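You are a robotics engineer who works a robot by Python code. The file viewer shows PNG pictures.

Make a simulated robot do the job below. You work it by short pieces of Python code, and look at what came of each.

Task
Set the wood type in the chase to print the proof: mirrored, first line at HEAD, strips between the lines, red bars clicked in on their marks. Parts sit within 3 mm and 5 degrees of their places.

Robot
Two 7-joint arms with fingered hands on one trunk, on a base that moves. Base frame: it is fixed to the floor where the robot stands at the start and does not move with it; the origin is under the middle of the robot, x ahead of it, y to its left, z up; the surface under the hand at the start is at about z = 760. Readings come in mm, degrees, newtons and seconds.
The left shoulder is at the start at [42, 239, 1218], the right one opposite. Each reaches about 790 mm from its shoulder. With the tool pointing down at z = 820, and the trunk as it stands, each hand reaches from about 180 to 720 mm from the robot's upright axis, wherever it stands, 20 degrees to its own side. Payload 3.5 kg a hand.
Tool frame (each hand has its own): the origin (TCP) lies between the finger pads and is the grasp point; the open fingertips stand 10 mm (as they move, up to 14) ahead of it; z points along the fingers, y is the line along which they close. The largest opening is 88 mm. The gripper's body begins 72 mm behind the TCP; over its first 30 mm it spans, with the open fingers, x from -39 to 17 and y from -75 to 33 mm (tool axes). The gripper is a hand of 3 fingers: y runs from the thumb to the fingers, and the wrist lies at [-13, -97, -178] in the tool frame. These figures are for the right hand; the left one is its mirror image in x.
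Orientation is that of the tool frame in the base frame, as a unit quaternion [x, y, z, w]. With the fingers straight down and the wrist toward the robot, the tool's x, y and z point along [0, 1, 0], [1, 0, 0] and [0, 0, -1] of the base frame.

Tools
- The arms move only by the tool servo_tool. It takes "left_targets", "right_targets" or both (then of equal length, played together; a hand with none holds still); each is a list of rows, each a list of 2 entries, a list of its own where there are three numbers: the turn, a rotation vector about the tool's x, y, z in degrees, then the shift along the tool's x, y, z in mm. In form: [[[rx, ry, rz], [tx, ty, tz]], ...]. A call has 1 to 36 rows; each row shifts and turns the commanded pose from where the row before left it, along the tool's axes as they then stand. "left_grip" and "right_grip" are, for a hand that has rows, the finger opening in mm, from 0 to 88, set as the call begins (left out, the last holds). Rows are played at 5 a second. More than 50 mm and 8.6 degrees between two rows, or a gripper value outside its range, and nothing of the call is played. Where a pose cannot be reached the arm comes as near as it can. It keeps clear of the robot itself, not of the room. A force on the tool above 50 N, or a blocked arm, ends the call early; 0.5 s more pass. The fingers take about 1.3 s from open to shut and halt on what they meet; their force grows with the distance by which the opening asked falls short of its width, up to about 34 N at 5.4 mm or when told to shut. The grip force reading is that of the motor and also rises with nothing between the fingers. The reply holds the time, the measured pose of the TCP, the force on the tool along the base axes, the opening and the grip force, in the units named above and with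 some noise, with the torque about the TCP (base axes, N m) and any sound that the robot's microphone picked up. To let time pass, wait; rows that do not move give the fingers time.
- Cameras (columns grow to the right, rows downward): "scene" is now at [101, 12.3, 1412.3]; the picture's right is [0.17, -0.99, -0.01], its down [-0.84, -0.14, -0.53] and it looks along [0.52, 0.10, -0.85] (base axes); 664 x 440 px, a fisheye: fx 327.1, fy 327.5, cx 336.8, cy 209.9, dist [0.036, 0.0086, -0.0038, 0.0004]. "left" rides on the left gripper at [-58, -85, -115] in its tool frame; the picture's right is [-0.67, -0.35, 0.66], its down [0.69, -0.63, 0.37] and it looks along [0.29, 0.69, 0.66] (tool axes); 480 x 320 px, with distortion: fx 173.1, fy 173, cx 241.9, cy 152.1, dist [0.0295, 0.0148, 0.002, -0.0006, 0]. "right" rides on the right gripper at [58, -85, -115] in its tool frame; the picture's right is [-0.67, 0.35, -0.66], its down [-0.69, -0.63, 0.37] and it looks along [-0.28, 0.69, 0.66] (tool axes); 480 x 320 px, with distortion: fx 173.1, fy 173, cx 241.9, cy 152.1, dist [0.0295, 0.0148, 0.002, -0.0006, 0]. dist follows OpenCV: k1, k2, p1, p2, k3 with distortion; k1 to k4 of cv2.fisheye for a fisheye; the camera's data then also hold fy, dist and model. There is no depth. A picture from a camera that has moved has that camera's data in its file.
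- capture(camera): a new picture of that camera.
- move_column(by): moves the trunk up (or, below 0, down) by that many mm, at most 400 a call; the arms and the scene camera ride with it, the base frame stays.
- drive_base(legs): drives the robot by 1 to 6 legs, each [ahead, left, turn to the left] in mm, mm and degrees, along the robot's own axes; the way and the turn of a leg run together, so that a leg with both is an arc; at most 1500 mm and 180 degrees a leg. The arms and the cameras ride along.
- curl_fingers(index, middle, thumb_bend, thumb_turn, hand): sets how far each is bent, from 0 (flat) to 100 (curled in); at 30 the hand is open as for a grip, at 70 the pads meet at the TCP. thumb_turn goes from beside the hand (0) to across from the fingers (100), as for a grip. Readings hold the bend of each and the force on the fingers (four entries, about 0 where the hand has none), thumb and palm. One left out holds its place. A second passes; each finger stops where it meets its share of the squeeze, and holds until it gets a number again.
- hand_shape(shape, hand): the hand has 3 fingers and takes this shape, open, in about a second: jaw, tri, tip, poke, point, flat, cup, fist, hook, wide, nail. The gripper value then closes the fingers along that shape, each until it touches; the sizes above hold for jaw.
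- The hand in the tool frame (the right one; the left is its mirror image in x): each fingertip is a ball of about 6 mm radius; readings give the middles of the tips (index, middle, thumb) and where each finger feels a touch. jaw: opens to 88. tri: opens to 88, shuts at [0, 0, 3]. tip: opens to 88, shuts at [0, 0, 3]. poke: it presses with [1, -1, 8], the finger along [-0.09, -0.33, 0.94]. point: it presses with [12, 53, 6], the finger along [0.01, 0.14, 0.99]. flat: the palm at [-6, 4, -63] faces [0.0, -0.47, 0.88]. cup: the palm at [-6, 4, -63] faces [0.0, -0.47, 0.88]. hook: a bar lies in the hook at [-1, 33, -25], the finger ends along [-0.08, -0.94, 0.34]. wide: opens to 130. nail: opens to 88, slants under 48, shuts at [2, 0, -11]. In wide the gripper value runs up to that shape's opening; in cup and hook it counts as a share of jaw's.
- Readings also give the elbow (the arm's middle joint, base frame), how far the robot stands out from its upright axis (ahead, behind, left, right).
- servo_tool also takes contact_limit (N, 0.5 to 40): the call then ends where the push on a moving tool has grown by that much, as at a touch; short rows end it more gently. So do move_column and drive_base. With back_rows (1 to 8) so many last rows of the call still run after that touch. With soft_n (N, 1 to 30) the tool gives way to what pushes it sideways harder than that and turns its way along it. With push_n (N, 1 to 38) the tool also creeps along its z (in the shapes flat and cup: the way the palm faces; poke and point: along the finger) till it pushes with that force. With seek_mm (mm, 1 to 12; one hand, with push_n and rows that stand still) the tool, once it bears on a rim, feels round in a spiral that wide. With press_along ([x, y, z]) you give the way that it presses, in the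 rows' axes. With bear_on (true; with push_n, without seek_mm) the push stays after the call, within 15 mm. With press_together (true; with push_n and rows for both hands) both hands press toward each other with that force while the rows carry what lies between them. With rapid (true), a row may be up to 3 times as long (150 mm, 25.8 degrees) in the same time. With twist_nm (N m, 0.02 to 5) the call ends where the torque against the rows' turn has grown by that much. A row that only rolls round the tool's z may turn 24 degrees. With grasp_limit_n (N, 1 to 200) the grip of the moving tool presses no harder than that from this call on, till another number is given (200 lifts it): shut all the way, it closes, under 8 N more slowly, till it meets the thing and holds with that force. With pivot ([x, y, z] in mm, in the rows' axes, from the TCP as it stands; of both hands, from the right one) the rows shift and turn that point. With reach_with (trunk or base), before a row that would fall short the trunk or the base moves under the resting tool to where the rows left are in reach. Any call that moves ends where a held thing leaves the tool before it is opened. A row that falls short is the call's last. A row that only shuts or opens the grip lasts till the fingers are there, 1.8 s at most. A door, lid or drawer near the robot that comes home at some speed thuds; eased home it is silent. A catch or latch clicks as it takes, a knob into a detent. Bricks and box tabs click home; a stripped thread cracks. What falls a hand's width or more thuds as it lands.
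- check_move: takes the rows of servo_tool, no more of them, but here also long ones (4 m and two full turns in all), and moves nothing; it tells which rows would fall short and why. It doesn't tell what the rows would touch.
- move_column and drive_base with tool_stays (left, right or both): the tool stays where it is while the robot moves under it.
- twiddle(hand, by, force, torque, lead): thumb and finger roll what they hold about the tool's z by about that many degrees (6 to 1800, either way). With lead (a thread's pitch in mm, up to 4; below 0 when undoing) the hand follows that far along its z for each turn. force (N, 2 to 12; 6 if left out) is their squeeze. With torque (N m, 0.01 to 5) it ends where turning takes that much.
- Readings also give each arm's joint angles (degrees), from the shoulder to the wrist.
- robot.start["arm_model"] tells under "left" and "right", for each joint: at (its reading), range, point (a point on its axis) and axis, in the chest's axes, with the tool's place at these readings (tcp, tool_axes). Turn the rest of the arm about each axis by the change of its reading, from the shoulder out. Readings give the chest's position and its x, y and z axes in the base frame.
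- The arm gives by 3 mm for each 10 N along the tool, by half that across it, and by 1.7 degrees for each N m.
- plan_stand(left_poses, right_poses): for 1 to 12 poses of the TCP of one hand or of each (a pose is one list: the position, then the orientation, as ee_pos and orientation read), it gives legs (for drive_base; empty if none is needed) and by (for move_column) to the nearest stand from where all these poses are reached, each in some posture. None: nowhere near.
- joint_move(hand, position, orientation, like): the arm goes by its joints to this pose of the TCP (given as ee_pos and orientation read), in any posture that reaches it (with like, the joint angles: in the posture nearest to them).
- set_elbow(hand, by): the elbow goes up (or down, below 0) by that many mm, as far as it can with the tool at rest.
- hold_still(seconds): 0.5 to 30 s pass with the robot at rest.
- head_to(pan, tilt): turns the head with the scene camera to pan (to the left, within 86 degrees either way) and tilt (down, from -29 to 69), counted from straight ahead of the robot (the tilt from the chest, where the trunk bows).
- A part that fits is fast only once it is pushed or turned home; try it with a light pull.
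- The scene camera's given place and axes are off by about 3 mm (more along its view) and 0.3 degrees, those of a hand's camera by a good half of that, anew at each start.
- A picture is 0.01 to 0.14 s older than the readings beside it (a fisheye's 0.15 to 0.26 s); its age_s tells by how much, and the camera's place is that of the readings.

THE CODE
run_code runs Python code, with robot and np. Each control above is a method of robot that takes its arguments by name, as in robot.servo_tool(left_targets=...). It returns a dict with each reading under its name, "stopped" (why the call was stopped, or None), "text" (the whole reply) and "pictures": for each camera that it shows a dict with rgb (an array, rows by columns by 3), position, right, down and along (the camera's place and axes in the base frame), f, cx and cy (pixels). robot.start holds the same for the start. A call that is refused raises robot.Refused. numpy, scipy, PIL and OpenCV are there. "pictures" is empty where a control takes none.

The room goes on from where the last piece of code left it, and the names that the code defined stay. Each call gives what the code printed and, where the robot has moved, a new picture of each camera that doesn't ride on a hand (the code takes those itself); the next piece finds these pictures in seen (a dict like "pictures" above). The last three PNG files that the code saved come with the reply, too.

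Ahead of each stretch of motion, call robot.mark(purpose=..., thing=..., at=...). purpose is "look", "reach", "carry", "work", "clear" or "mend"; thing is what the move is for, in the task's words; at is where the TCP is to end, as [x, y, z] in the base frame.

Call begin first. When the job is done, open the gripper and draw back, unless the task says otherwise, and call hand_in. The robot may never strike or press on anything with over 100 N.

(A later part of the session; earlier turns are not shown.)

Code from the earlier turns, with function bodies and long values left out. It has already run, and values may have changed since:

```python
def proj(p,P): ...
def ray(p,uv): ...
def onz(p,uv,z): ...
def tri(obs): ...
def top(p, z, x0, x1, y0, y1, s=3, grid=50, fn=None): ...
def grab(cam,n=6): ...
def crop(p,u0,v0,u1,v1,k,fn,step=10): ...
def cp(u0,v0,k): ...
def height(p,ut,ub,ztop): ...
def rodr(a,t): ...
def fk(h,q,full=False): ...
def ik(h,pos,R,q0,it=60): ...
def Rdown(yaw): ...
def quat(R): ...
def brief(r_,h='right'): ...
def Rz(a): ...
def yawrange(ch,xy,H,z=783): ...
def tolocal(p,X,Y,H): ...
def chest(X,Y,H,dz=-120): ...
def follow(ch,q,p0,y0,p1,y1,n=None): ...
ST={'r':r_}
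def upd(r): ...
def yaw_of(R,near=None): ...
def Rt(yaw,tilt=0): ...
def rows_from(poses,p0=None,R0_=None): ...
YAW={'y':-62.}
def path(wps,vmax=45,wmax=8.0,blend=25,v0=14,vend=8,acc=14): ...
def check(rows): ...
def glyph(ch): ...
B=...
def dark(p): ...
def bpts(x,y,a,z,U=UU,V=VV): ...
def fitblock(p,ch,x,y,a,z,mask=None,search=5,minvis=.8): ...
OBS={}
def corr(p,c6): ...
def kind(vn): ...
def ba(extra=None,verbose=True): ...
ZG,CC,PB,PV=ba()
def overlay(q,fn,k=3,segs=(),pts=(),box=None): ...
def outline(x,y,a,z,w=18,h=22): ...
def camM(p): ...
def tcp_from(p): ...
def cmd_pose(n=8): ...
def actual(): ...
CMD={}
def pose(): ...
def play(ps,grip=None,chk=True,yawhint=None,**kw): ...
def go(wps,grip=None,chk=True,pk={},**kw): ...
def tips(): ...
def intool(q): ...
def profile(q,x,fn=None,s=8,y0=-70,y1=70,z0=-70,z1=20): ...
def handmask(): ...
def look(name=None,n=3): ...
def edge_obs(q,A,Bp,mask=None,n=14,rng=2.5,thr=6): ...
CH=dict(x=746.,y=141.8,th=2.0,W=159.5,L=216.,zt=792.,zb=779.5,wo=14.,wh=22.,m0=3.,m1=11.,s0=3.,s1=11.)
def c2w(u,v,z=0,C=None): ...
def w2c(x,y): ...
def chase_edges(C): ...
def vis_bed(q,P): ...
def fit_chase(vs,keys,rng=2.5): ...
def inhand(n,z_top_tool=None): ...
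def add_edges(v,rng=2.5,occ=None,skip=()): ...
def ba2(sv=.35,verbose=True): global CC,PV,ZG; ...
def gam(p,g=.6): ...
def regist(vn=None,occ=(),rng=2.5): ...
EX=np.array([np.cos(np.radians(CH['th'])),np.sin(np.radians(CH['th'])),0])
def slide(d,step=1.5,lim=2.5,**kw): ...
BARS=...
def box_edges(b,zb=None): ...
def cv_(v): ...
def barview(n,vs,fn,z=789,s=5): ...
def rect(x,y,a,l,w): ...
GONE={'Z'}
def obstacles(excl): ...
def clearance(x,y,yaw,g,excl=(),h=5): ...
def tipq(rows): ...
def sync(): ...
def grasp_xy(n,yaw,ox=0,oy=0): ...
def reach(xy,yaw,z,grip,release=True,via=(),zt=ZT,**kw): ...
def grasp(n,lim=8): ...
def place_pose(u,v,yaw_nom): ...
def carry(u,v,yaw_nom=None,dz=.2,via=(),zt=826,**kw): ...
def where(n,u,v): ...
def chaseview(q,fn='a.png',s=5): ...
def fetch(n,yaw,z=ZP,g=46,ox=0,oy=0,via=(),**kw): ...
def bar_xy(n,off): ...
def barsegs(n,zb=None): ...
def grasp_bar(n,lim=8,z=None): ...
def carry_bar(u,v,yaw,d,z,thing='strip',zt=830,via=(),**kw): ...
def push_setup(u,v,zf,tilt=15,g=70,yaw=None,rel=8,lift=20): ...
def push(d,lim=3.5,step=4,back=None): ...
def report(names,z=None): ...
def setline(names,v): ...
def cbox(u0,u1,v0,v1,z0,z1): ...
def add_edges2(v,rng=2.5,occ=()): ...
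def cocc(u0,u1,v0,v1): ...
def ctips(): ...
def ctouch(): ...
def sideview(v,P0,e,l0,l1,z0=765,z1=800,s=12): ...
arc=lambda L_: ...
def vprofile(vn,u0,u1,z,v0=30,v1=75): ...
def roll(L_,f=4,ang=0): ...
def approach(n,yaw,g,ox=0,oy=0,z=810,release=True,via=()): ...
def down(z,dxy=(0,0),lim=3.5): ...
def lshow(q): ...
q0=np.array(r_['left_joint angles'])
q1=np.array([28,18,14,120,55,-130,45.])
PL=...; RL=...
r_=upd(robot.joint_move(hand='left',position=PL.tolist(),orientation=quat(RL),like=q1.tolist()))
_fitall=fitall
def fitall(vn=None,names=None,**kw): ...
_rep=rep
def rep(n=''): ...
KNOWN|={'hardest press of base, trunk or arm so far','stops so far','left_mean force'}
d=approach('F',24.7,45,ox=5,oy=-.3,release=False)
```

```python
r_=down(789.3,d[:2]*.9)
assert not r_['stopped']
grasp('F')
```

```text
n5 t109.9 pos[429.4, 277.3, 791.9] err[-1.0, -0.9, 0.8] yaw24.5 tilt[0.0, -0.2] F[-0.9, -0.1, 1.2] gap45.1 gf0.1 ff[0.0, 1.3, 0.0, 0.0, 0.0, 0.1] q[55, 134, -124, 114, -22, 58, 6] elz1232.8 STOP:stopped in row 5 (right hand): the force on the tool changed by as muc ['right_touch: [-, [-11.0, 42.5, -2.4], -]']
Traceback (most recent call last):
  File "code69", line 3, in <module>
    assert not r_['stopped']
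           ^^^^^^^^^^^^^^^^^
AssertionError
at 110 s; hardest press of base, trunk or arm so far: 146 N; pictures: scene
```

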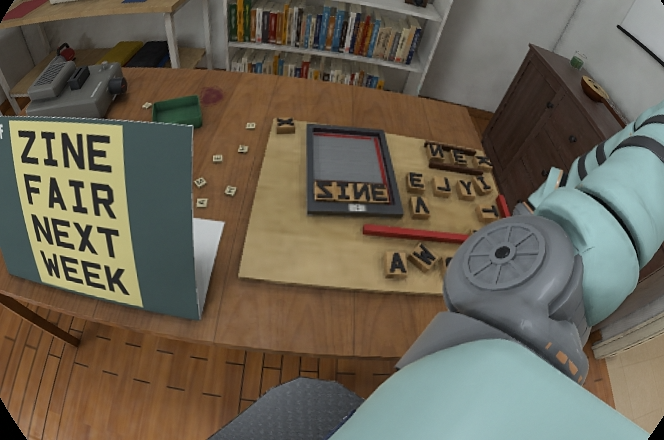

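```python
grasp('F')
V2_=52+41.0
carry(18+3.3,V2_,dz=.5)
slide(EX*6.5)
q=where('F',18,V2_);chaseview(q);
```

```text
n1 t111.0 pos[429.5, 277.3, 791.6] err[-0.9, -0.9, 0.4] yaw24.5 tilt[0.1, -0.2] F[0.0, 0.4, -0.7] gap39.7 gf8.5 ff[4.7, 2.6, 0.0, 0.0, 7.1, 0.1] q[55, 134, -124, 114, -22, 57, 6] elz1232.8  ['right_mean force: [0.02, -0.02, 0.55]', 'right_touch: [[5.2, 22.1, 3.0], [-8.6, 21.9, 3.1], [0.4, -21.9, 2.5]]']
held F [-4.   0.8] 179.2 0.87
n20 t115.5 pos[730.5, 51.4, 799.0] err[0.2, -0.4, 0.9] yaw-87.3 tilt[0.2, -0.2] F[0.5, 0.8, -0.3] gap38.2 gf8.2 ff[4.3, 2.9, 0.0, 0.1, 7.2, 0.0] q[76, 96, -92, 122, 60, -72, 127] elz1135.0  ['right_touch: [[5.4, 20.7, 3.1], [-8.3, 21.4, 3.0], [-0.5, -22.5, 2.9]]']
n5 t116.9 pos[733.2, 52.6, 797.7] err[-0.1, 0.4, -0.4] yaw-87.2 tilt[0.4, -0.1] F[-1.1, -0.5, -0.3] gap37.3 gf8.0 ff[4.8, 2.8, 0.1, 0.0, 7.7, 0.0] q[76, 96, -92, 122, 61, -73, 127] elz1135.4 STOP:stopped in row 5 (right hand): the force on the tool changed by as muc ['right_touch: [[4.7, 21.3, 3.1], [-8.4, 21.3, 3.2], [-0.3, -22.5, 2.4]]']
F: uv[18.7 91. ] a0.9 s0.87 | cmd uv [18.2 92.6] Z[19.  20.8]a0.4
at 117 s; hardest press of base, trunk or arm so far: 146 N; pictures: scene, a.png
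```

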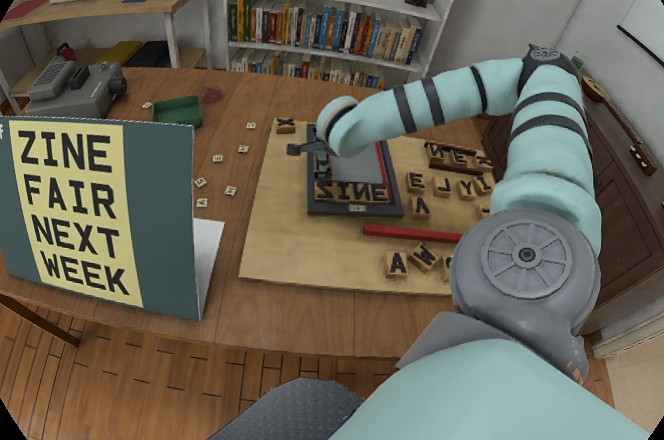

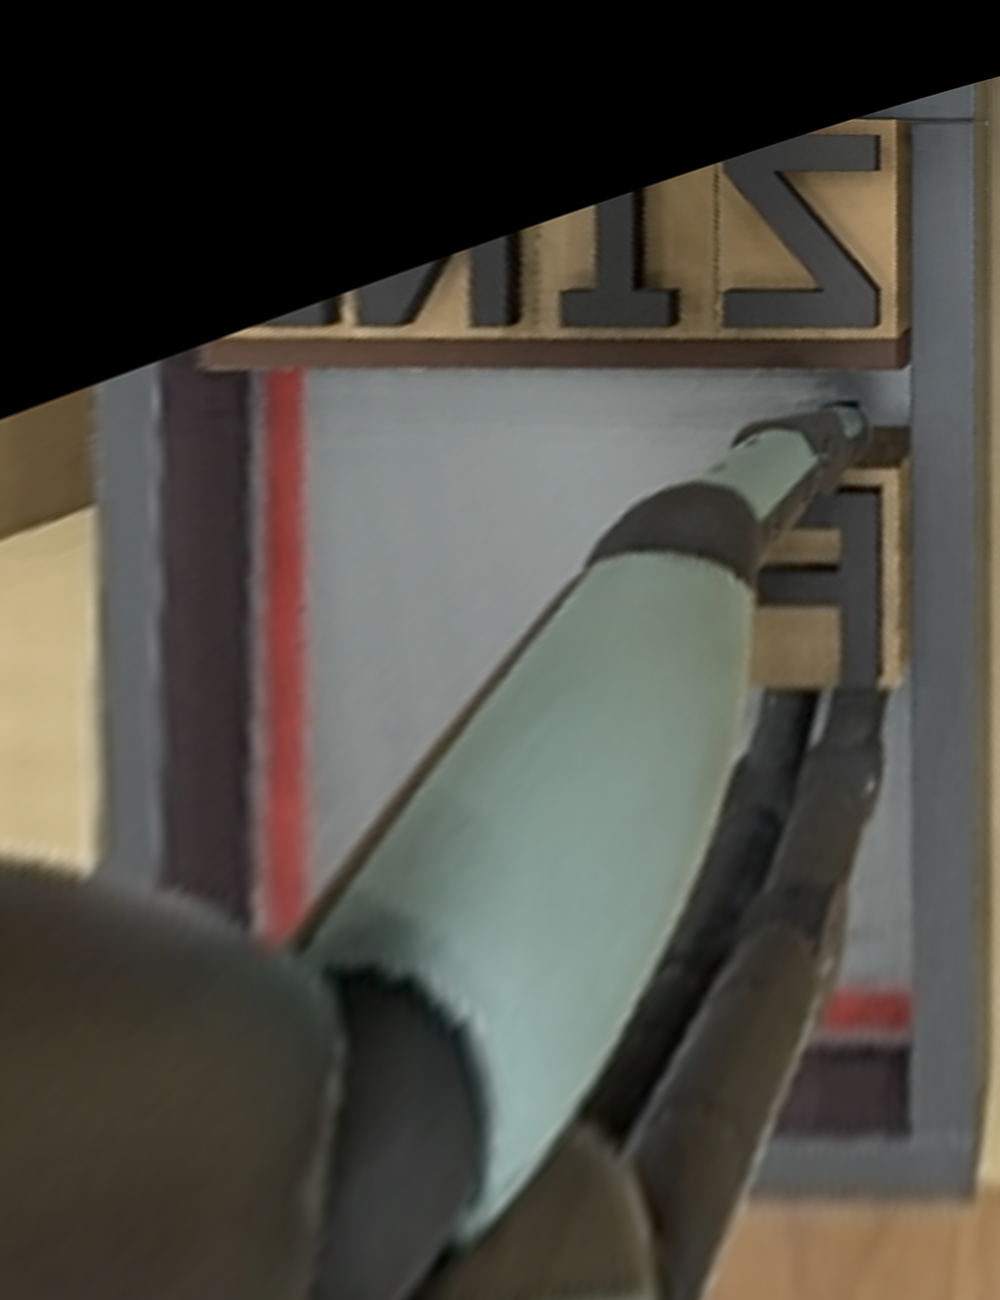

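```python
d=approach('A',87.5,47)
r_=down(789.5,d[:2]*.9)
assert not r_['stopped']
grasp('A')
carry(54+3.3,V2_,dz=.5)
slide(EX*6.5)
q=where('A',54,V2_);chaseview(q);
```

```text
n27 t123.4 pos[599.7, 267.2, 809.1] err[-0.3, -0.2, -0.9] yaw87.5 tilt[-0.1, 0.0] F[-0.4, 0.7, 0.7] gap47.8 gf0.0 ff[0.0, 0.1, 0.1, 0.0, 0.0, 0.0] q[77, 116, -103, 131, 144, -77, -104] elz1178.0  
V35 A(-0.2,+1.8,-1.3|0.93,1.1) W(+0.8,+1.3,-0.4|0.89,0.8) R(+1.9,+1.3,-0.2|0.90,0.8)
block in tool frame [-0.1  1.9  0. ] wanted 0 0
n5 t124.8 pos[601.4, 267.9, 790.4] err[1.3, -1.2, 0.9] yaw87.6 tilt[-0.1, -0.0] F[1.0, -0.5, 0.9] gap47.8 gf0.1 ff[0.1, 0.0, 0.0, 0.0, 0.0, 0.0] q[75, 113, -105, 130, 142, -72, -106] elz1169.4  
n1 t125.7 pos[601.5, 267.8, 790.5] err[1.3, -1.4, 1.0] yaw87.6 tilt[-0.1, -0.1] F[0.4, -0.6, 0.2] gap40.4 gf8.0 ff[3.8, 1.8, 0.0, 0.0, 5.6, 0.0] q[75, 113, -105, 130, 142, -72, -106] elz1169.4  ['right_mean force: [0.07, 0.11, -0.22]', 'right_touch: [[4.6, 21.4, 2.8], [-9.4, 21.0, 3.6], [0.6, -23.0, 2.6]]']
held A [0.5 0.5] 179.0 0.89
n28 t132.0 pos[691.2, 50.4, 796.9] err[1.5, 0.3, 0.4] yaw-87.2 tilt[0.1, 0.2] F[-0.7, -0.7, 0.6] gap39.1 gf8.2 ff[4.6, 2.7, 0.1, 0.1, 7.1, 0.0] q[69, 103, -89, 124, 56, -65, 124] elz1145.7  ['right_touch: [[4.5, 20.8, 3.2], [-8.8, 21.2, 3.1], [0.1, -22.8, 2.9]]']
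n5 t133.3 pos[692.6, 51.0, 798.4] err[-0.5, 0.8, 2.2] yaw-87.2 tilt[0.2, 0.1] F[-2.0, -0.2, 1.6] gap38.8 gf8.1 ff[4.7, 2.7, 0.0, 0.0, 7.8, 0.0] q[69, 102, -88, 124, 56, -66, 124] elz1144.7 STOP:stopped in row 4 (right hand): the force on the tool changed by as muc ['right_touch: [[5.6, 20.9, 2.6], [-8.3, 20.9, 2.9], [0.0, -22.5, 2.7]]']
A: uv[56.  91.7] a-0.4 s0.81 | cmd uv [53.9 93. ] Z[20.  21.6]a0.4 I1[56.7 21.7]a-0.1 F[19.6 92.2]a0.7
at 133 s; hardest press of base, trunk or arm so far: 146 N; pictures: scene, r.png, a.png
```

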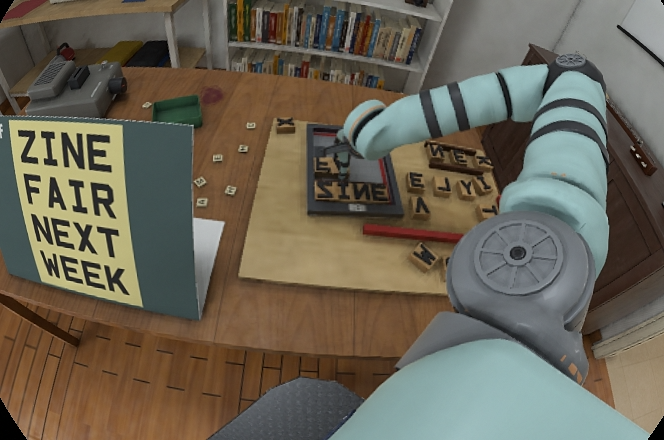

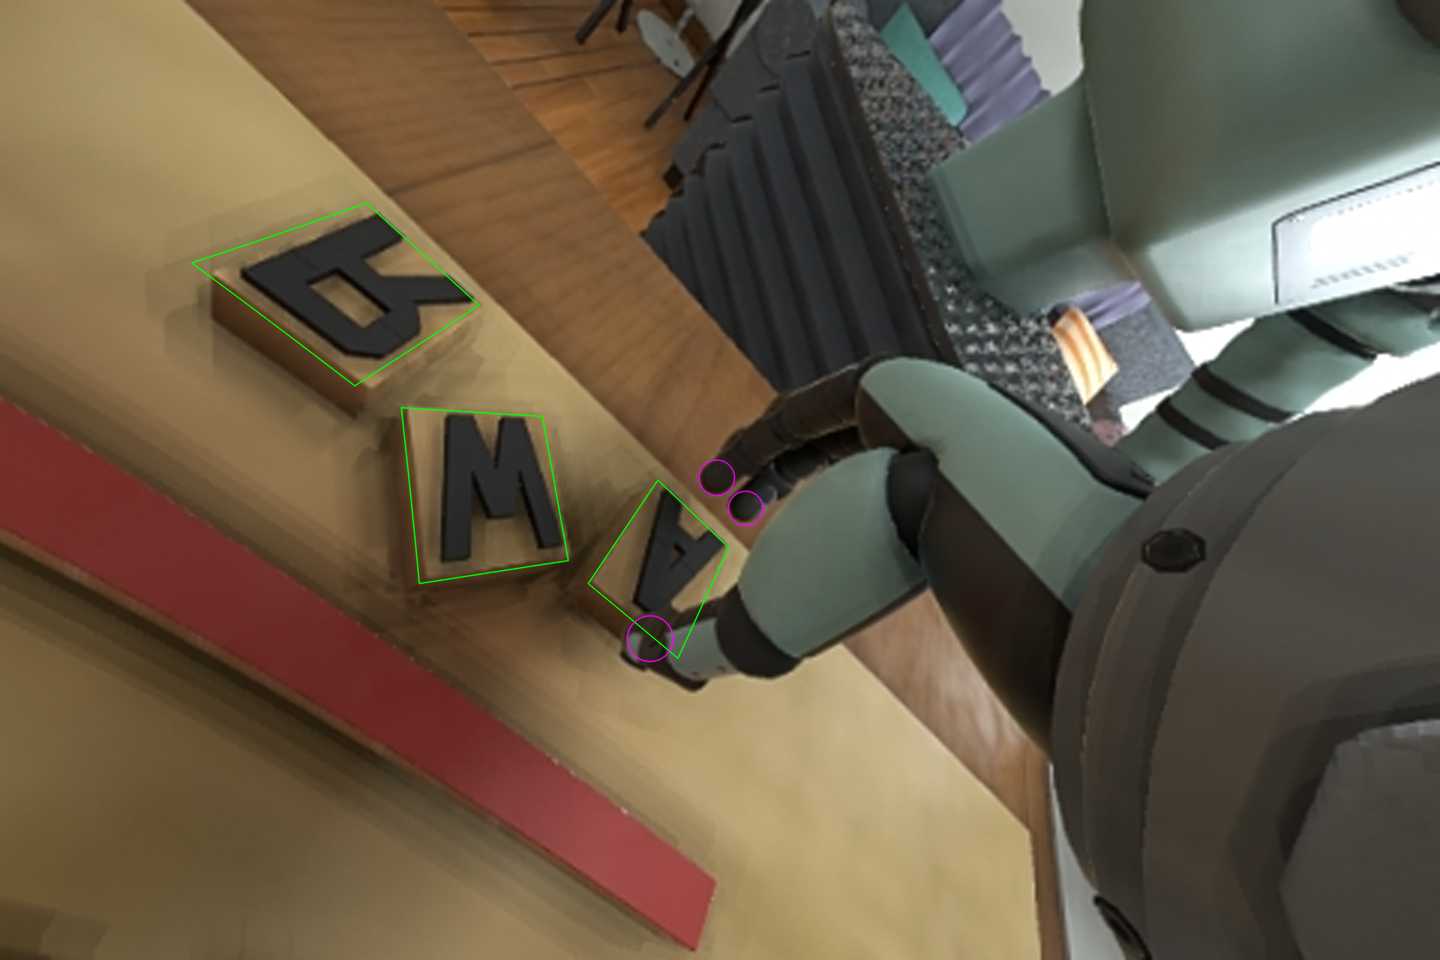

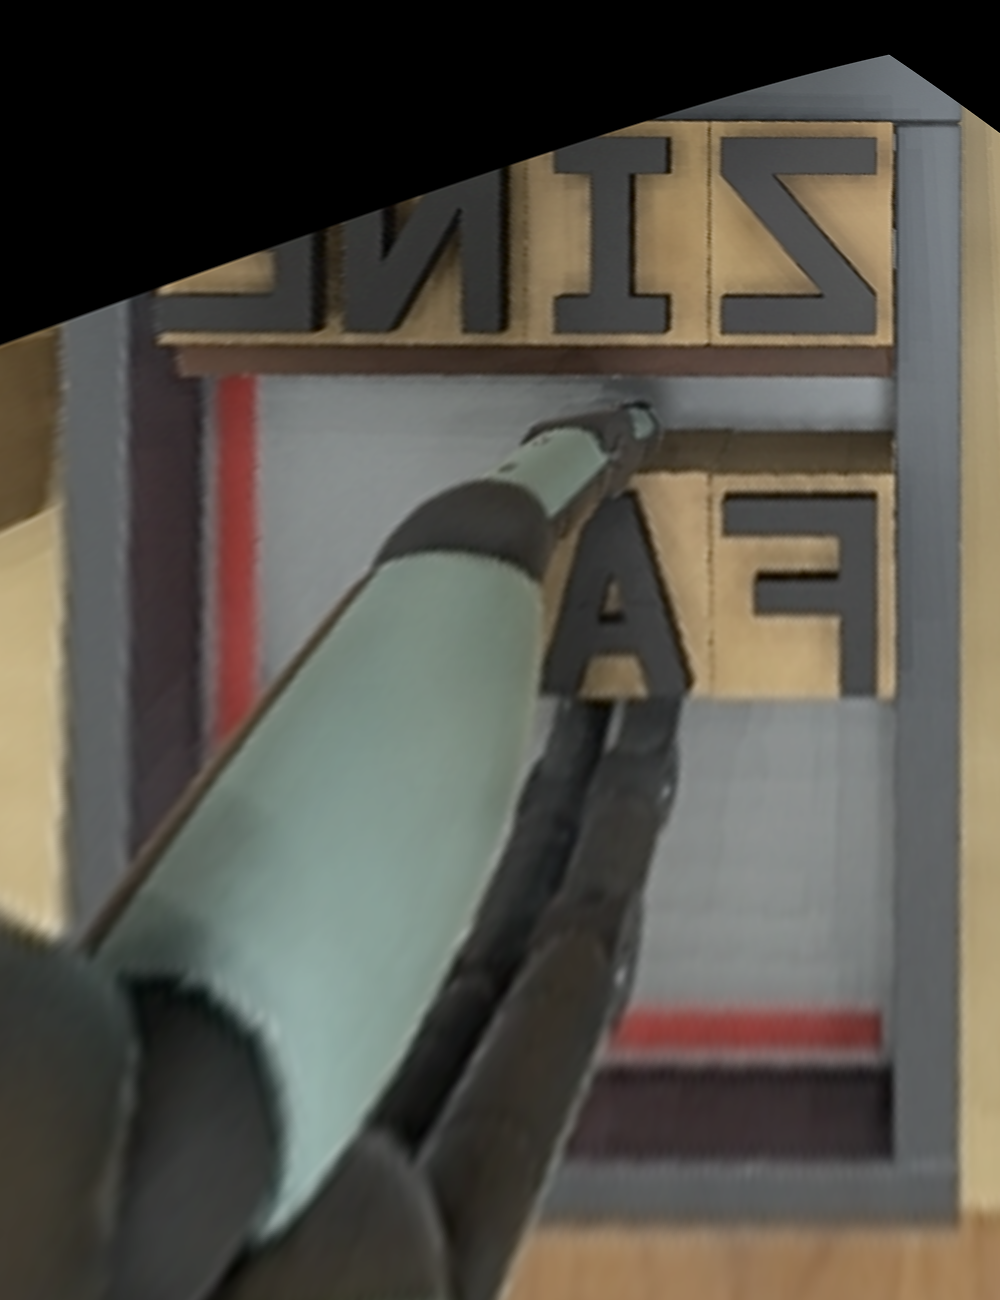

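```python
for ox in (-4,0,4): print(ox,clearance(*grasp_xy('I2',-72,ox,0),-72,45,['I2'],h=1.5))
B['R'][0]+=1.2
d=approach('I2',-72,45,ox=3,oy=-.3)
r_=down(790.3,d[:2]*.8)
assert not r_['stopped']
grasp('I2')
carry(90+3.3,V2_,dz=.5)
slide(EX*6.5)
q=where('I2',90,V2_);chaseview(q);
```

```text
-4 {'f': (1.4, 'S2'), 't': (11.6, 'SB')}
0 {'f': (2.8, 'S2'), 't': (15.0, 'SB')}
4 {'f': (4.3, 'S2'), 't': (18.6, 'SB')}
n13 t136.8 pos[351.3, 52.6, 810.0] err[0.2, -1.2, 0.0] yaw-72.0 tilt[0.3, 0.1] F[1.4, -0.1, 0.3] gap44.7 gf0.1 ff[0.0, 0.0, 0.1, 0.0, 0.0, 0.1] q[74, 131, -129, 92, 22, 21, 77] elz1201.6  
V38 T(+0.5,+0.9,-0.1|0.95,0.5) I2(+0.8,+1.0,-0.3|0.91,1.1) E1(-1.3,+0.8,-1.5|0.90,0.8) N2(+0.6,+1.7,+1.3|0.88,1.7) E3(+0.6,+1.7,+0.4|0.82,1.7) L(+0.6,+0.7,-0.0|0.92,0.8) Y(+0.5,+0.6,+0.2|0.94,0.9)
block in tool frame [-1.7 -1.6  0. ] wanted -3 0.3
n5 t138.3 pos[350.3, 54.0, 792.0] err[-1.3, -1.5, 1.7] yaw-72.1 tilt[0.1, 0.0] F[0.4, 0.5, -0.1] gap45.3 gf0.1 ff[0.0, 0.0, 0.0, 0.1, 0.0, 0.1] q[82, 130, -137, 91, 25, 20, 73] elz1187.0  
n1 t139.4 pos[350.3, 54.1, 791.9] err[-1.3, -1.5, 1.6] yaw-72.1 tilt[0.1, 0.0] F[0.2, -0.8, 0.3] gap39.9 gf8.2 ff[5.4, 2.3, 0.1, 0.0, 7.7, 0.0] q[82, 130, -137, 91, 25, 20, 73] elz1187.0  ['right_mean force: [-0.14, -0.12, -0.08]', 'right_touch: [[5.2, 21.6, 3.2], [-9.9, 21.8, 3.7], [-0.4, -22.3, 2.8]]']
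held I2 [-3.4  1.2] 180.1 0.86
n13 t142.4 pos[658.3, 49.6, 796.8] err[0.6, -0.1, -0.5] yaw-88.3 tilt[0.2, 0.1] F[-0.9, 0.5, -0.3] gap39.0 gf8.2 ff[5.0, 2.1, 0.1, 0.1, 7.2, 0.0] q[65, 108, -88, 125, 53, -61, 122] elz1158.7  ['right_touch: [[4.7, 22.2, 3.3], [-9.5, 21.7, 3.1], [-0.3, -21.9, 2.5]]']
n5 t143.7 pos[659.5, 49.6, 798.0] err[-0.9, -0.4, 0.2] yaw-88.3 tilt[0.1, -0.1] F[0.0, -0.6, -0.7] gap39.5 gf7.8 ff[5.1, 2.4, 0.1, 0.0, 7.2, 0.1] q[65, 107, -87, 125, 53, -61, 123] elz1159.5 STOP:stopped in row 4 (right hand): the force on the tool changed by as muc ['right_touch: [[5.6, 21.8, 3.1], [-10.0, 22.5, 3.4], [-1.0, -22.5, 2.6]]']
I2: uv[91.5 92.9] a0.1 s0.82 | cmd uv [90.6 92.8] Z[19.3 22. ]a0.1 I1[55.8 21.9]a-0.0 N1[91.9 21.8]a-0.9 F[18.9 91.8]a0.1 A[55.  91.9]a-0.5
at 144 s; hardest press of base, trunk or arm so far: 146 N; pictures: scene, r.png, a.png
```

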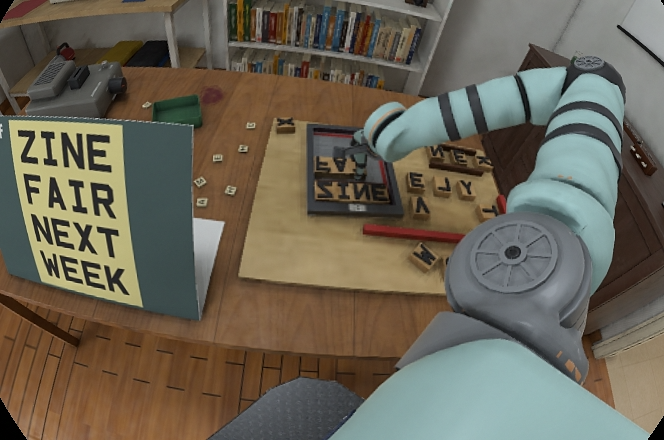

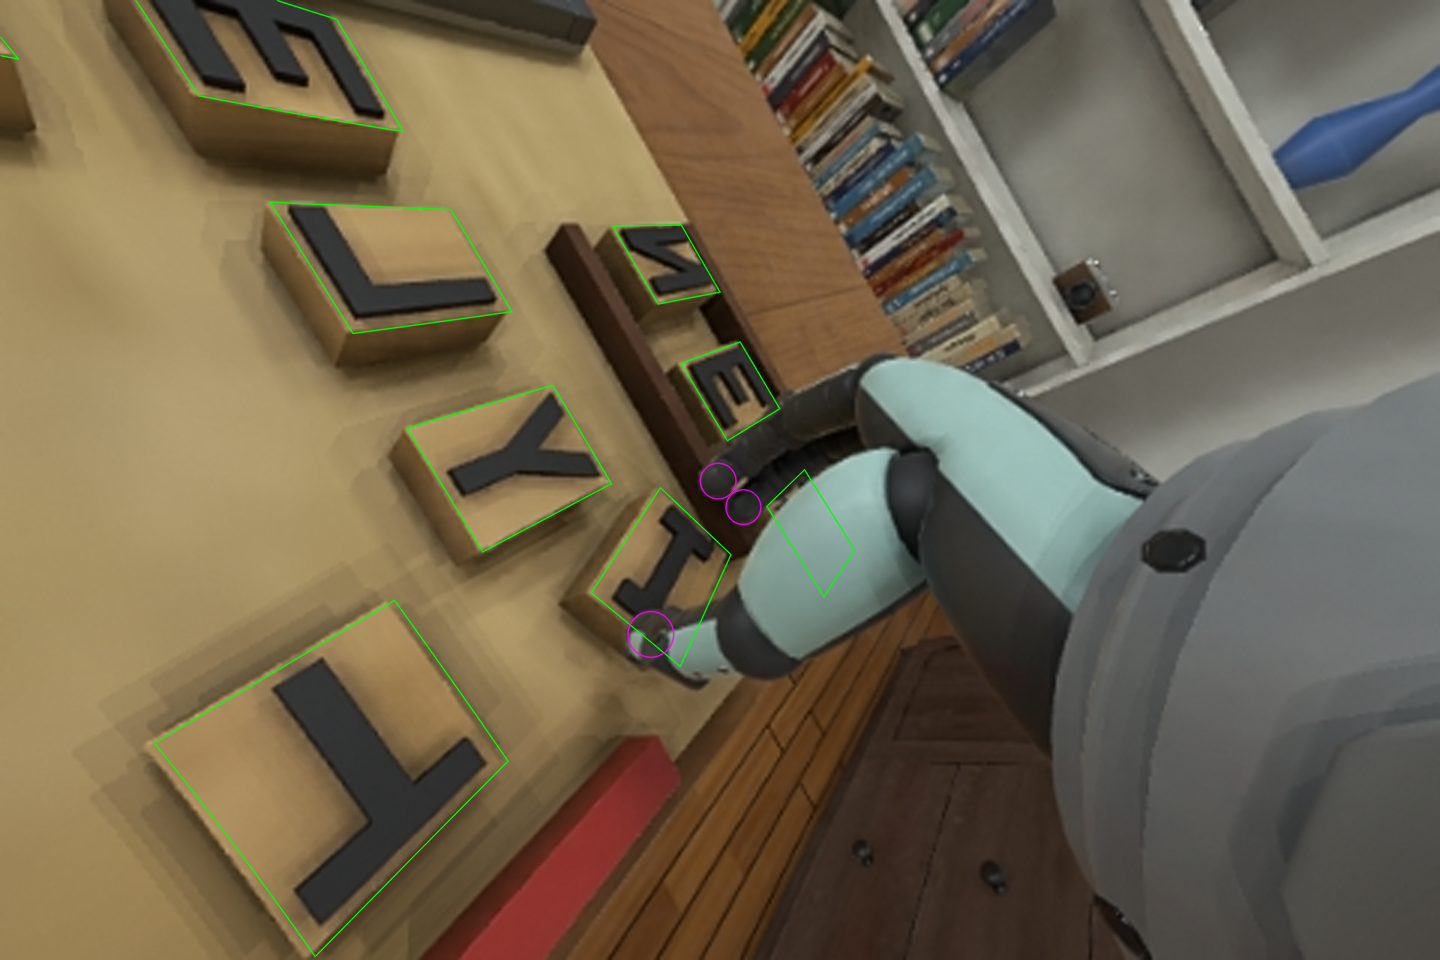

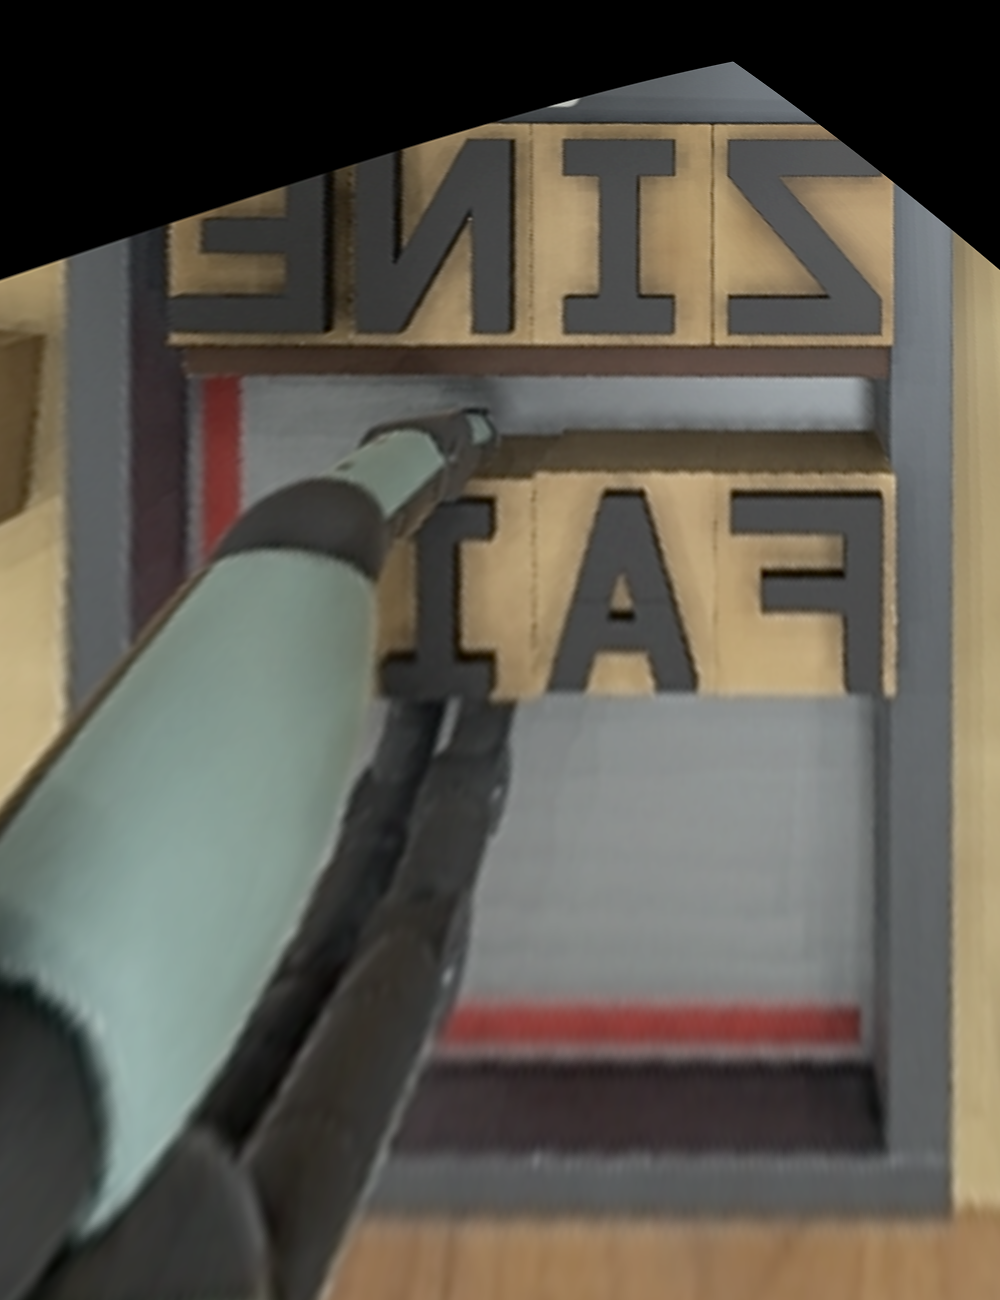

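```python
d=approach('R',88.9,47)
r_=down(789.5,d[:2]*.8)
assert not r_['stopped']
grasp('R')
carry(126.3+3.3,V2_,dz=.5)
slide(EX*6.5)
q=where('R',126,V2_);chaseview(q);
for off in (15,18,21,24,-38,-42): print(off,clearance(*bar_xy('S3',off),-93,13,['S3'],h=9))
```

```text
n28 t150.4 pos[488.4, 273.4, 810.3] err[-1.5, -0.0, 0.3] yaw88.7 tilt[0.1, -0.2] F[0.4, 0.5, -0.3] gap47.0 gf0.0 ff[0.0, 0.0, 0.0, 0.1, 0.1, 0.1] q[18, 130, -68, 127, -58, 64, 2] elz1253.5  
V41 W(-0.6,+1.3,+0.9|0.90,1.1) R(-0.2,+1.7,-0.2|0.90,1.1) P(+0.8,+1.6,-0.5|0.86,0.7) E4(+0.7,+1.9,-0.4|0.91,0.5)
block in tool frame [-1.3  1.7  0. ] wanted 0 0
n5 t151.8 pos[490.6, 273.2, 791.0] err[-0.3, -1.6, 1.5] yaw88.7 tilt[0.1, -0.2] F[-0.1, 0.1, 0.4] gap47.0 gf0.1 ff[0.1, 0.0, 0.1, 0.0, 0.0, 0.1] q[16, 126, -68, 126, -60, 61, 5] elz1231.5  
n1 t153.0 pos[490.6, 273.2, 791.0] err[-0.4, -1.6, 1.5] yaw88.7 tilt[0.2, -0.1] F[0.1, 1.1, 0.2] gap39.8 gf8.2 ff[4.7, 2.9, 0.1, 0.1, 7.4, 0.0] q[16, 126, -68, 126, -60, 61, 5] elz1231.5  ['right_mean force: [-0.11, 0.12, 0.03]', 'right_touch: [[5.2, 21.1, 3.3], [-9.0, 21.9, 2.9], [0.7, -23.1, 1.9]]']
held R [-0.   0.8] 180.6 0.86
n28 t159.1 pos[617.8, 48.0, 796.9] err[-0.3, 0.1, 0.4] yaw-88.3 tilt[0.2, -0.1] F[-1.2, 0.5, 1.7] gap39.8 gf7.9 ff[4.7, 2.7, 0.0, 0.0, 7.7, 0.0] q[84, 113, -112, 124, 47, -53, 119] elz1168.8  ['right_touch: [[4.5, 20.8, 3.1], [-9.4, 21.3, 3.6], [0.8, -22.3, 2.3]]']
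n5 t160.5 pos[621.3, 47.3, 797.8] err[0.1, -0.7, 1.5] yaw-88.3 tilt[0.1, 0.0] F[-1.6, 0.2, 1.2] gap39.8 gf8.2 ff[5.0, 2.8, 0.0, 0.0, 7.6, 0.1] q[84, 113, -111, 124, 47, -54, 120] elz1171.9 STOP:stopped in row 5 (right hand): the force on the tool changed by as muc ['right_touch: [[4.6, 20.9, 2.3], [-8.4, 20.7, 2.8], [0.0, -22.3, 2.3]]']
R: uv[127.2  94. ] a-0.2 s0.86 | cmd uv [126.4  93. ] I1[54.8 22.4]a0.1 N1[91.4 22.4]a-0.5 E2[127.6  22.4]a0.1 F[17.5 92.6]a0.4 A[54.1 92.7]a0.4 I2[90.6 93.4]a0.3
15 {'f': (21.0, 'N2'), 't': (1.1, 'E3')}
18 {'f': (19.7, 'N2'), 't': (4.1, 'E3')}
21 {'f': (18.8, 'N2'), 't': (4.6, 'N2')}
24 {'f': (18.2, 'N2'), 't': (1.6, 'N2')}
-38 {'f': (23.5, 'E3'), 't': (1.9, 'E3')}
-42 {'f': (24.3, 'E3'), 't': (5.9, 'E3')}
at 161 s; hardest press of base, trunk or arm so far: 146 N; pictures: scene, r.png, a.png
```

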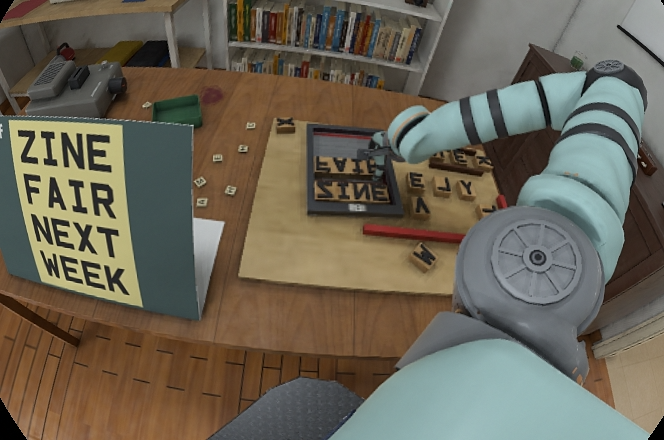

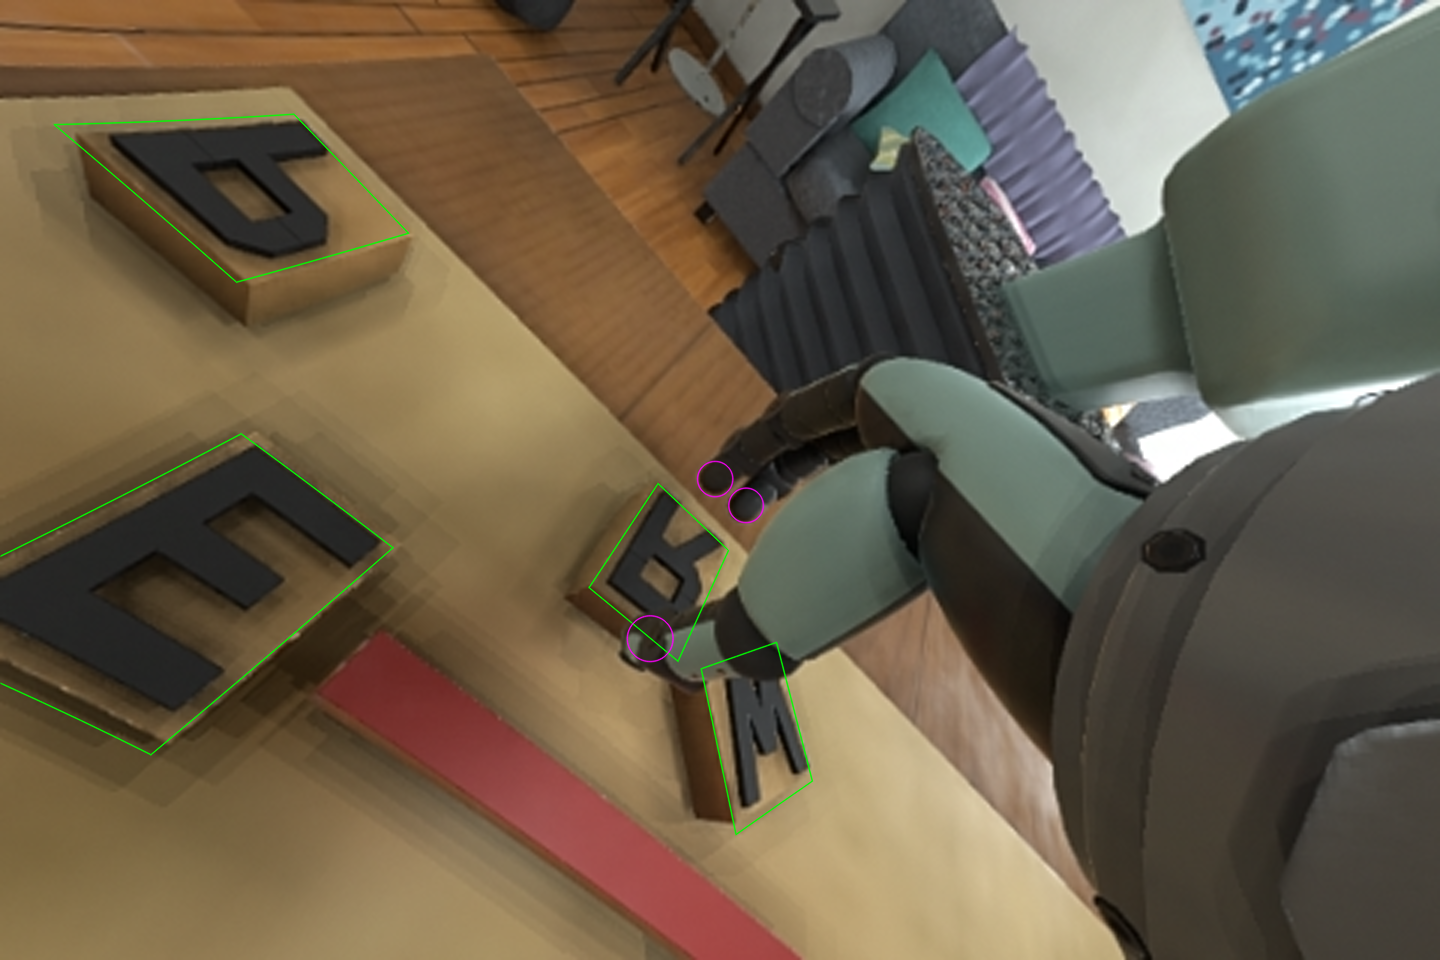

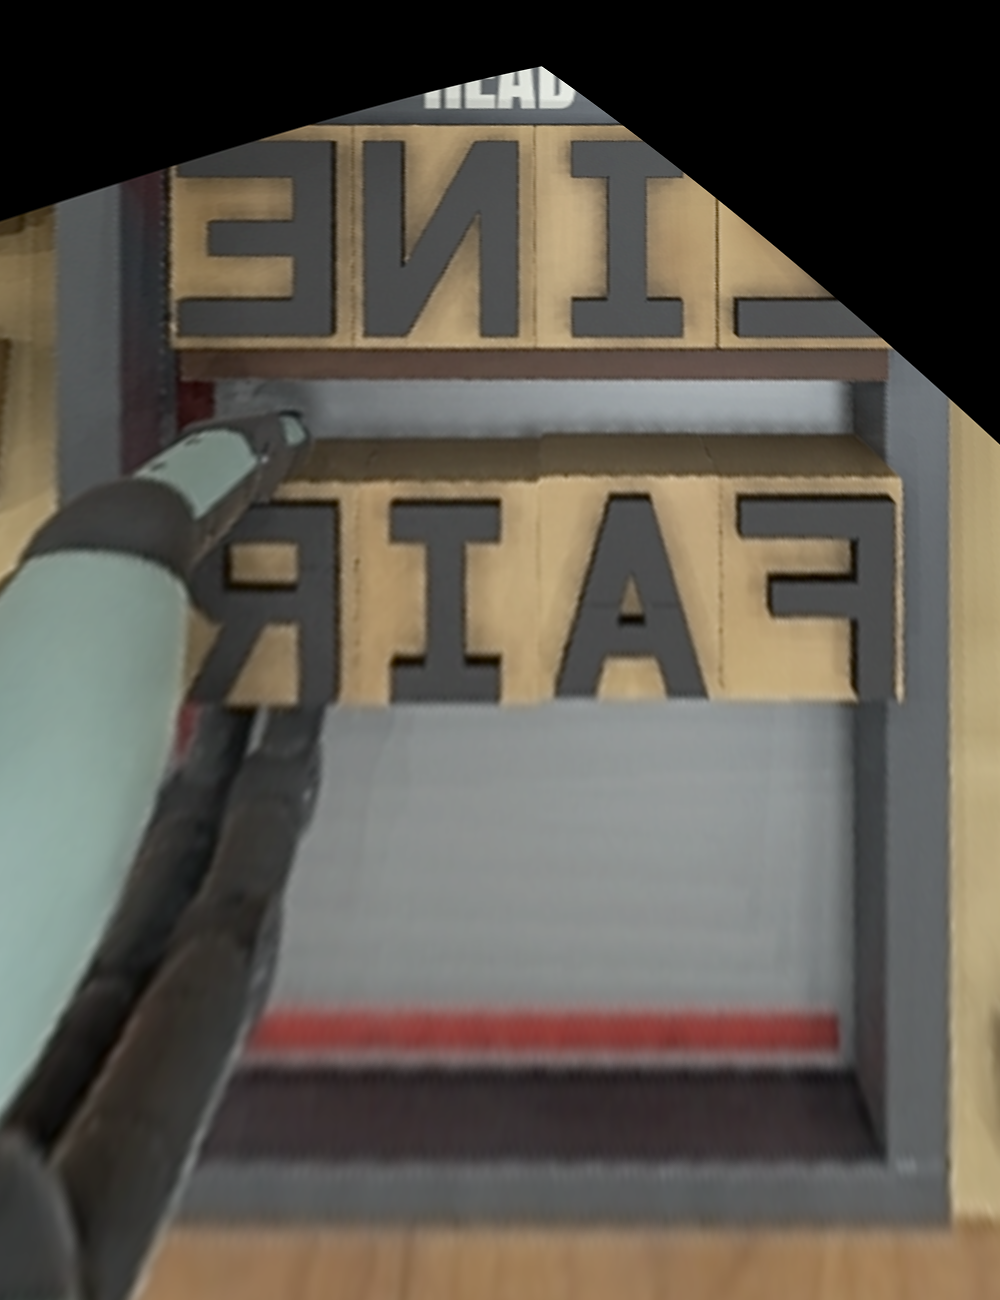

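```python
for i,n in enumerate(['F','A','I2','R']): B[n]=[*c2w(18+36*i,V2_)[:2],CH['th']+90]
xy=bar_xy('S3',19.7)
robot.mark(purpose='reach',thing='strip',at=[xy[0],xy[1],786.5])
reach(xy,-93,822,47)
q=look();f=fitall(minvis=.4,smin=.7)
overlay(q,'r.png',k=3,segs=[outline(*B[n],ZG-1) for n in B if n not in GONE]+barsegs('S3')+barsegs('S2'),pts=tips())
barview('S3',[ST['last']],'a.png',z=788.8,s=7);
```

```text
n11 t163.8 pos[420.0, -66.5, 822.3] err[0.8, 0.8, 0.3] yaw-93.0 tilt[0.2, -0.0] F[0.8, -0.5, 0.1] gap45.9 gf0.0 ff[0.1, 0.0, 0.1, 0.0, 0.0, 0.1] q[71, 117, -110, 84, 102, -16, 40] elz1178.0  
V44 N2(+1.0,+1.3,+0.6|0.95,0.8) E3(+1.0,+1.4,-0.8|0.91,0.9) K(+1.8,+1.2,+0.8|0.75,1.0)
at 164 s; hardest press of base, trunk or arm so far: 146 N; pictures: scene, r.png, a.png
```

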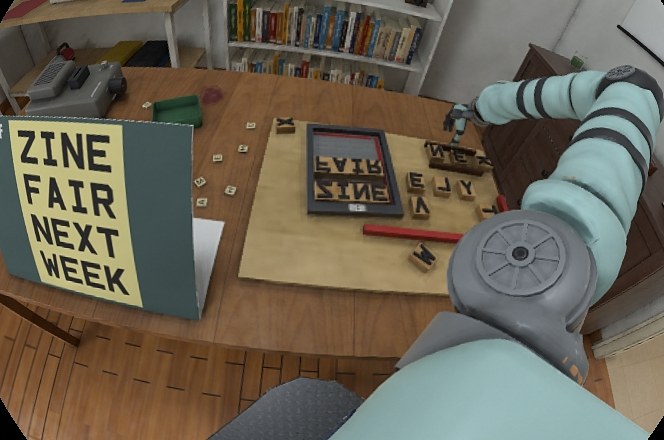

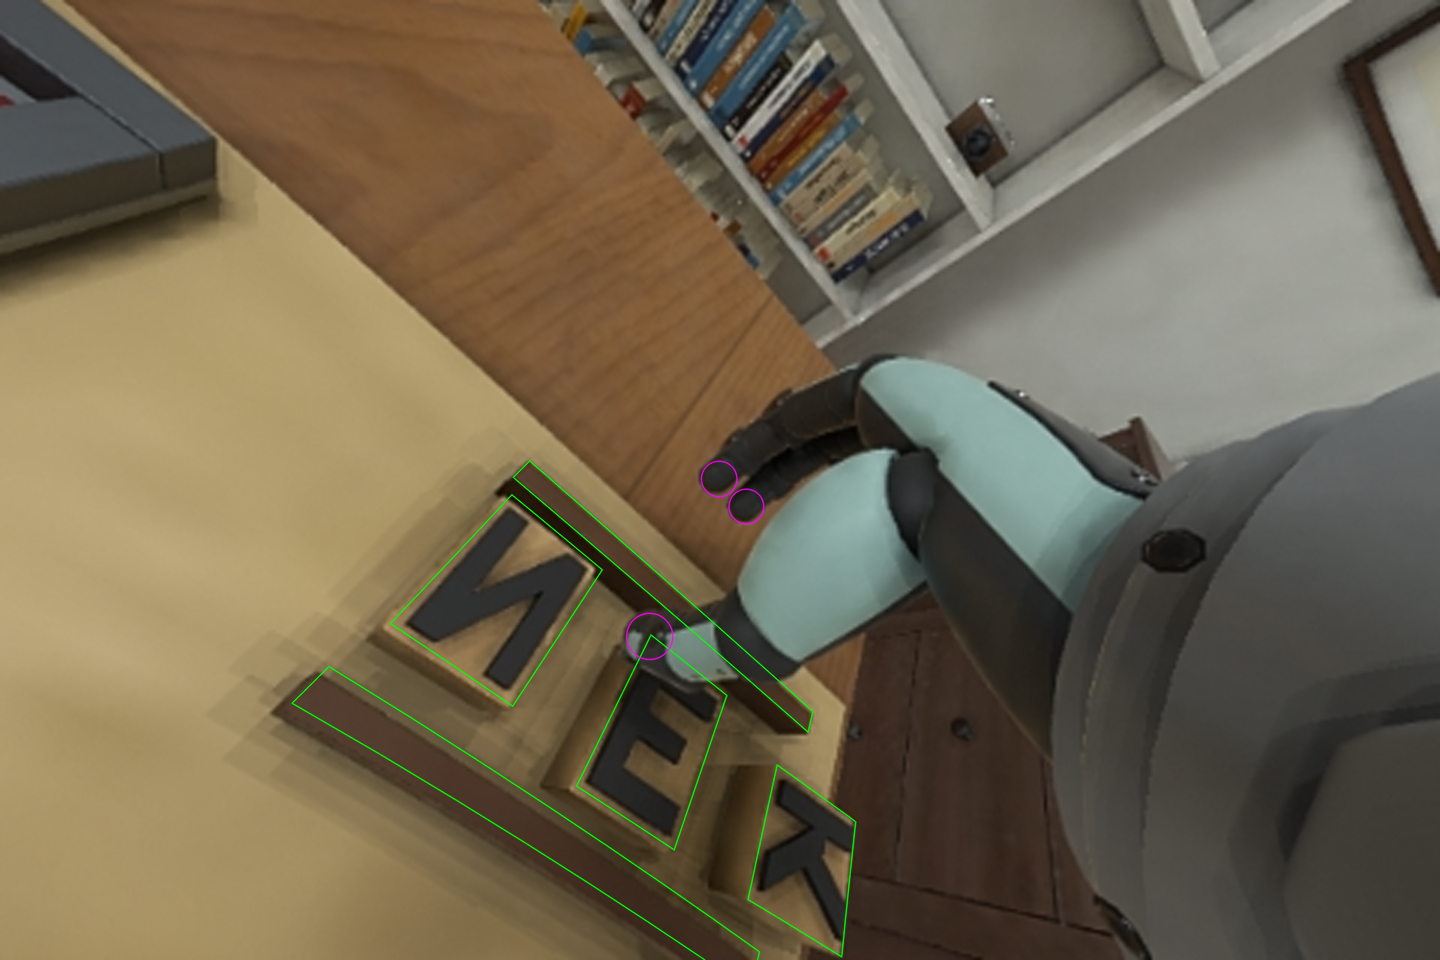

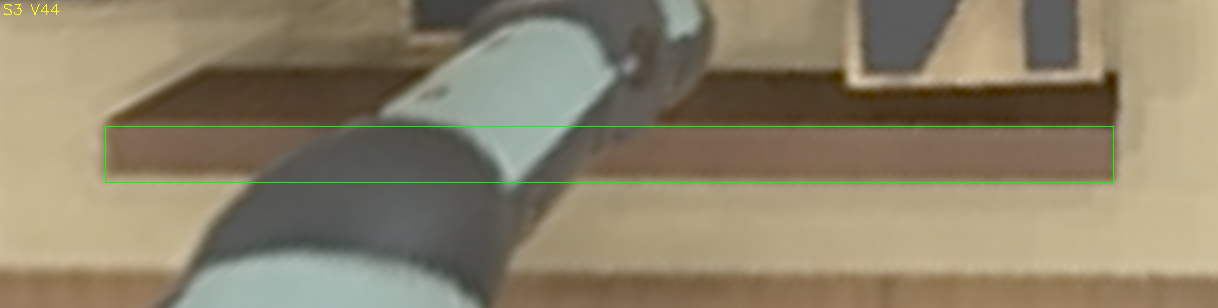

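```python
xy=bar_xy('S3',20)
r_=go([(xy[0],xy[1],786.3,-96)],grip=12,pk=dict(vmax=5,v0=5,vend=3,acc=1),contact_limit=3.5)
assert not r_['stopped']
BARS['S3']['w']=7
grasp_bar('S3');print(ST['act'][0],yaw_of(ST['act'][1]))
```

```text
n8 t165.9 pos[418.9, -67.7, 787.2] err[-0.6, -0.3, 0.9] yaw-95.6 tilt[0.3, -0.0] F[-0.9, -0.1, -0.1] gap13.1 gf0.0 ff[0.1, 0.1, 0.0, 0.0, 0.0, 0.0] q[67, 112, -111, 82, 86, -11, 59] elz1165.7  
n1 t166.8 pos[418.9, -67.7, 787.4] err[-0.6, -0.3, 1.1] yaw-95.7 tilt[0.3, 0.0] F[-0.8, 0.1, 1.3] gap4.2 gf8.1 ff[1.7, 1.4, 0.1, 0.0, 3.2, 0.0] q[67, 112, -111, 82, 86, -11, 59] elz1165.7  ['right_mean force: [-0.08, -0.41, 0.41]', 'right_touch: [[5.0, 2.8, 4.0], [-10.1, 2.6, 3.0], [0.1, -5.7, 3.2]]']
[[5.3, 7.1, 4.2], [-9.2, 8.1, 3.5], [0.9, -9.7, 2.8]]
[418.87901166 -67.67854238 787.38660419] -95.6692137085985
at 167 s; hardest press of base, trunk or arm so far: 146 N; pictures: scene, a.png
```

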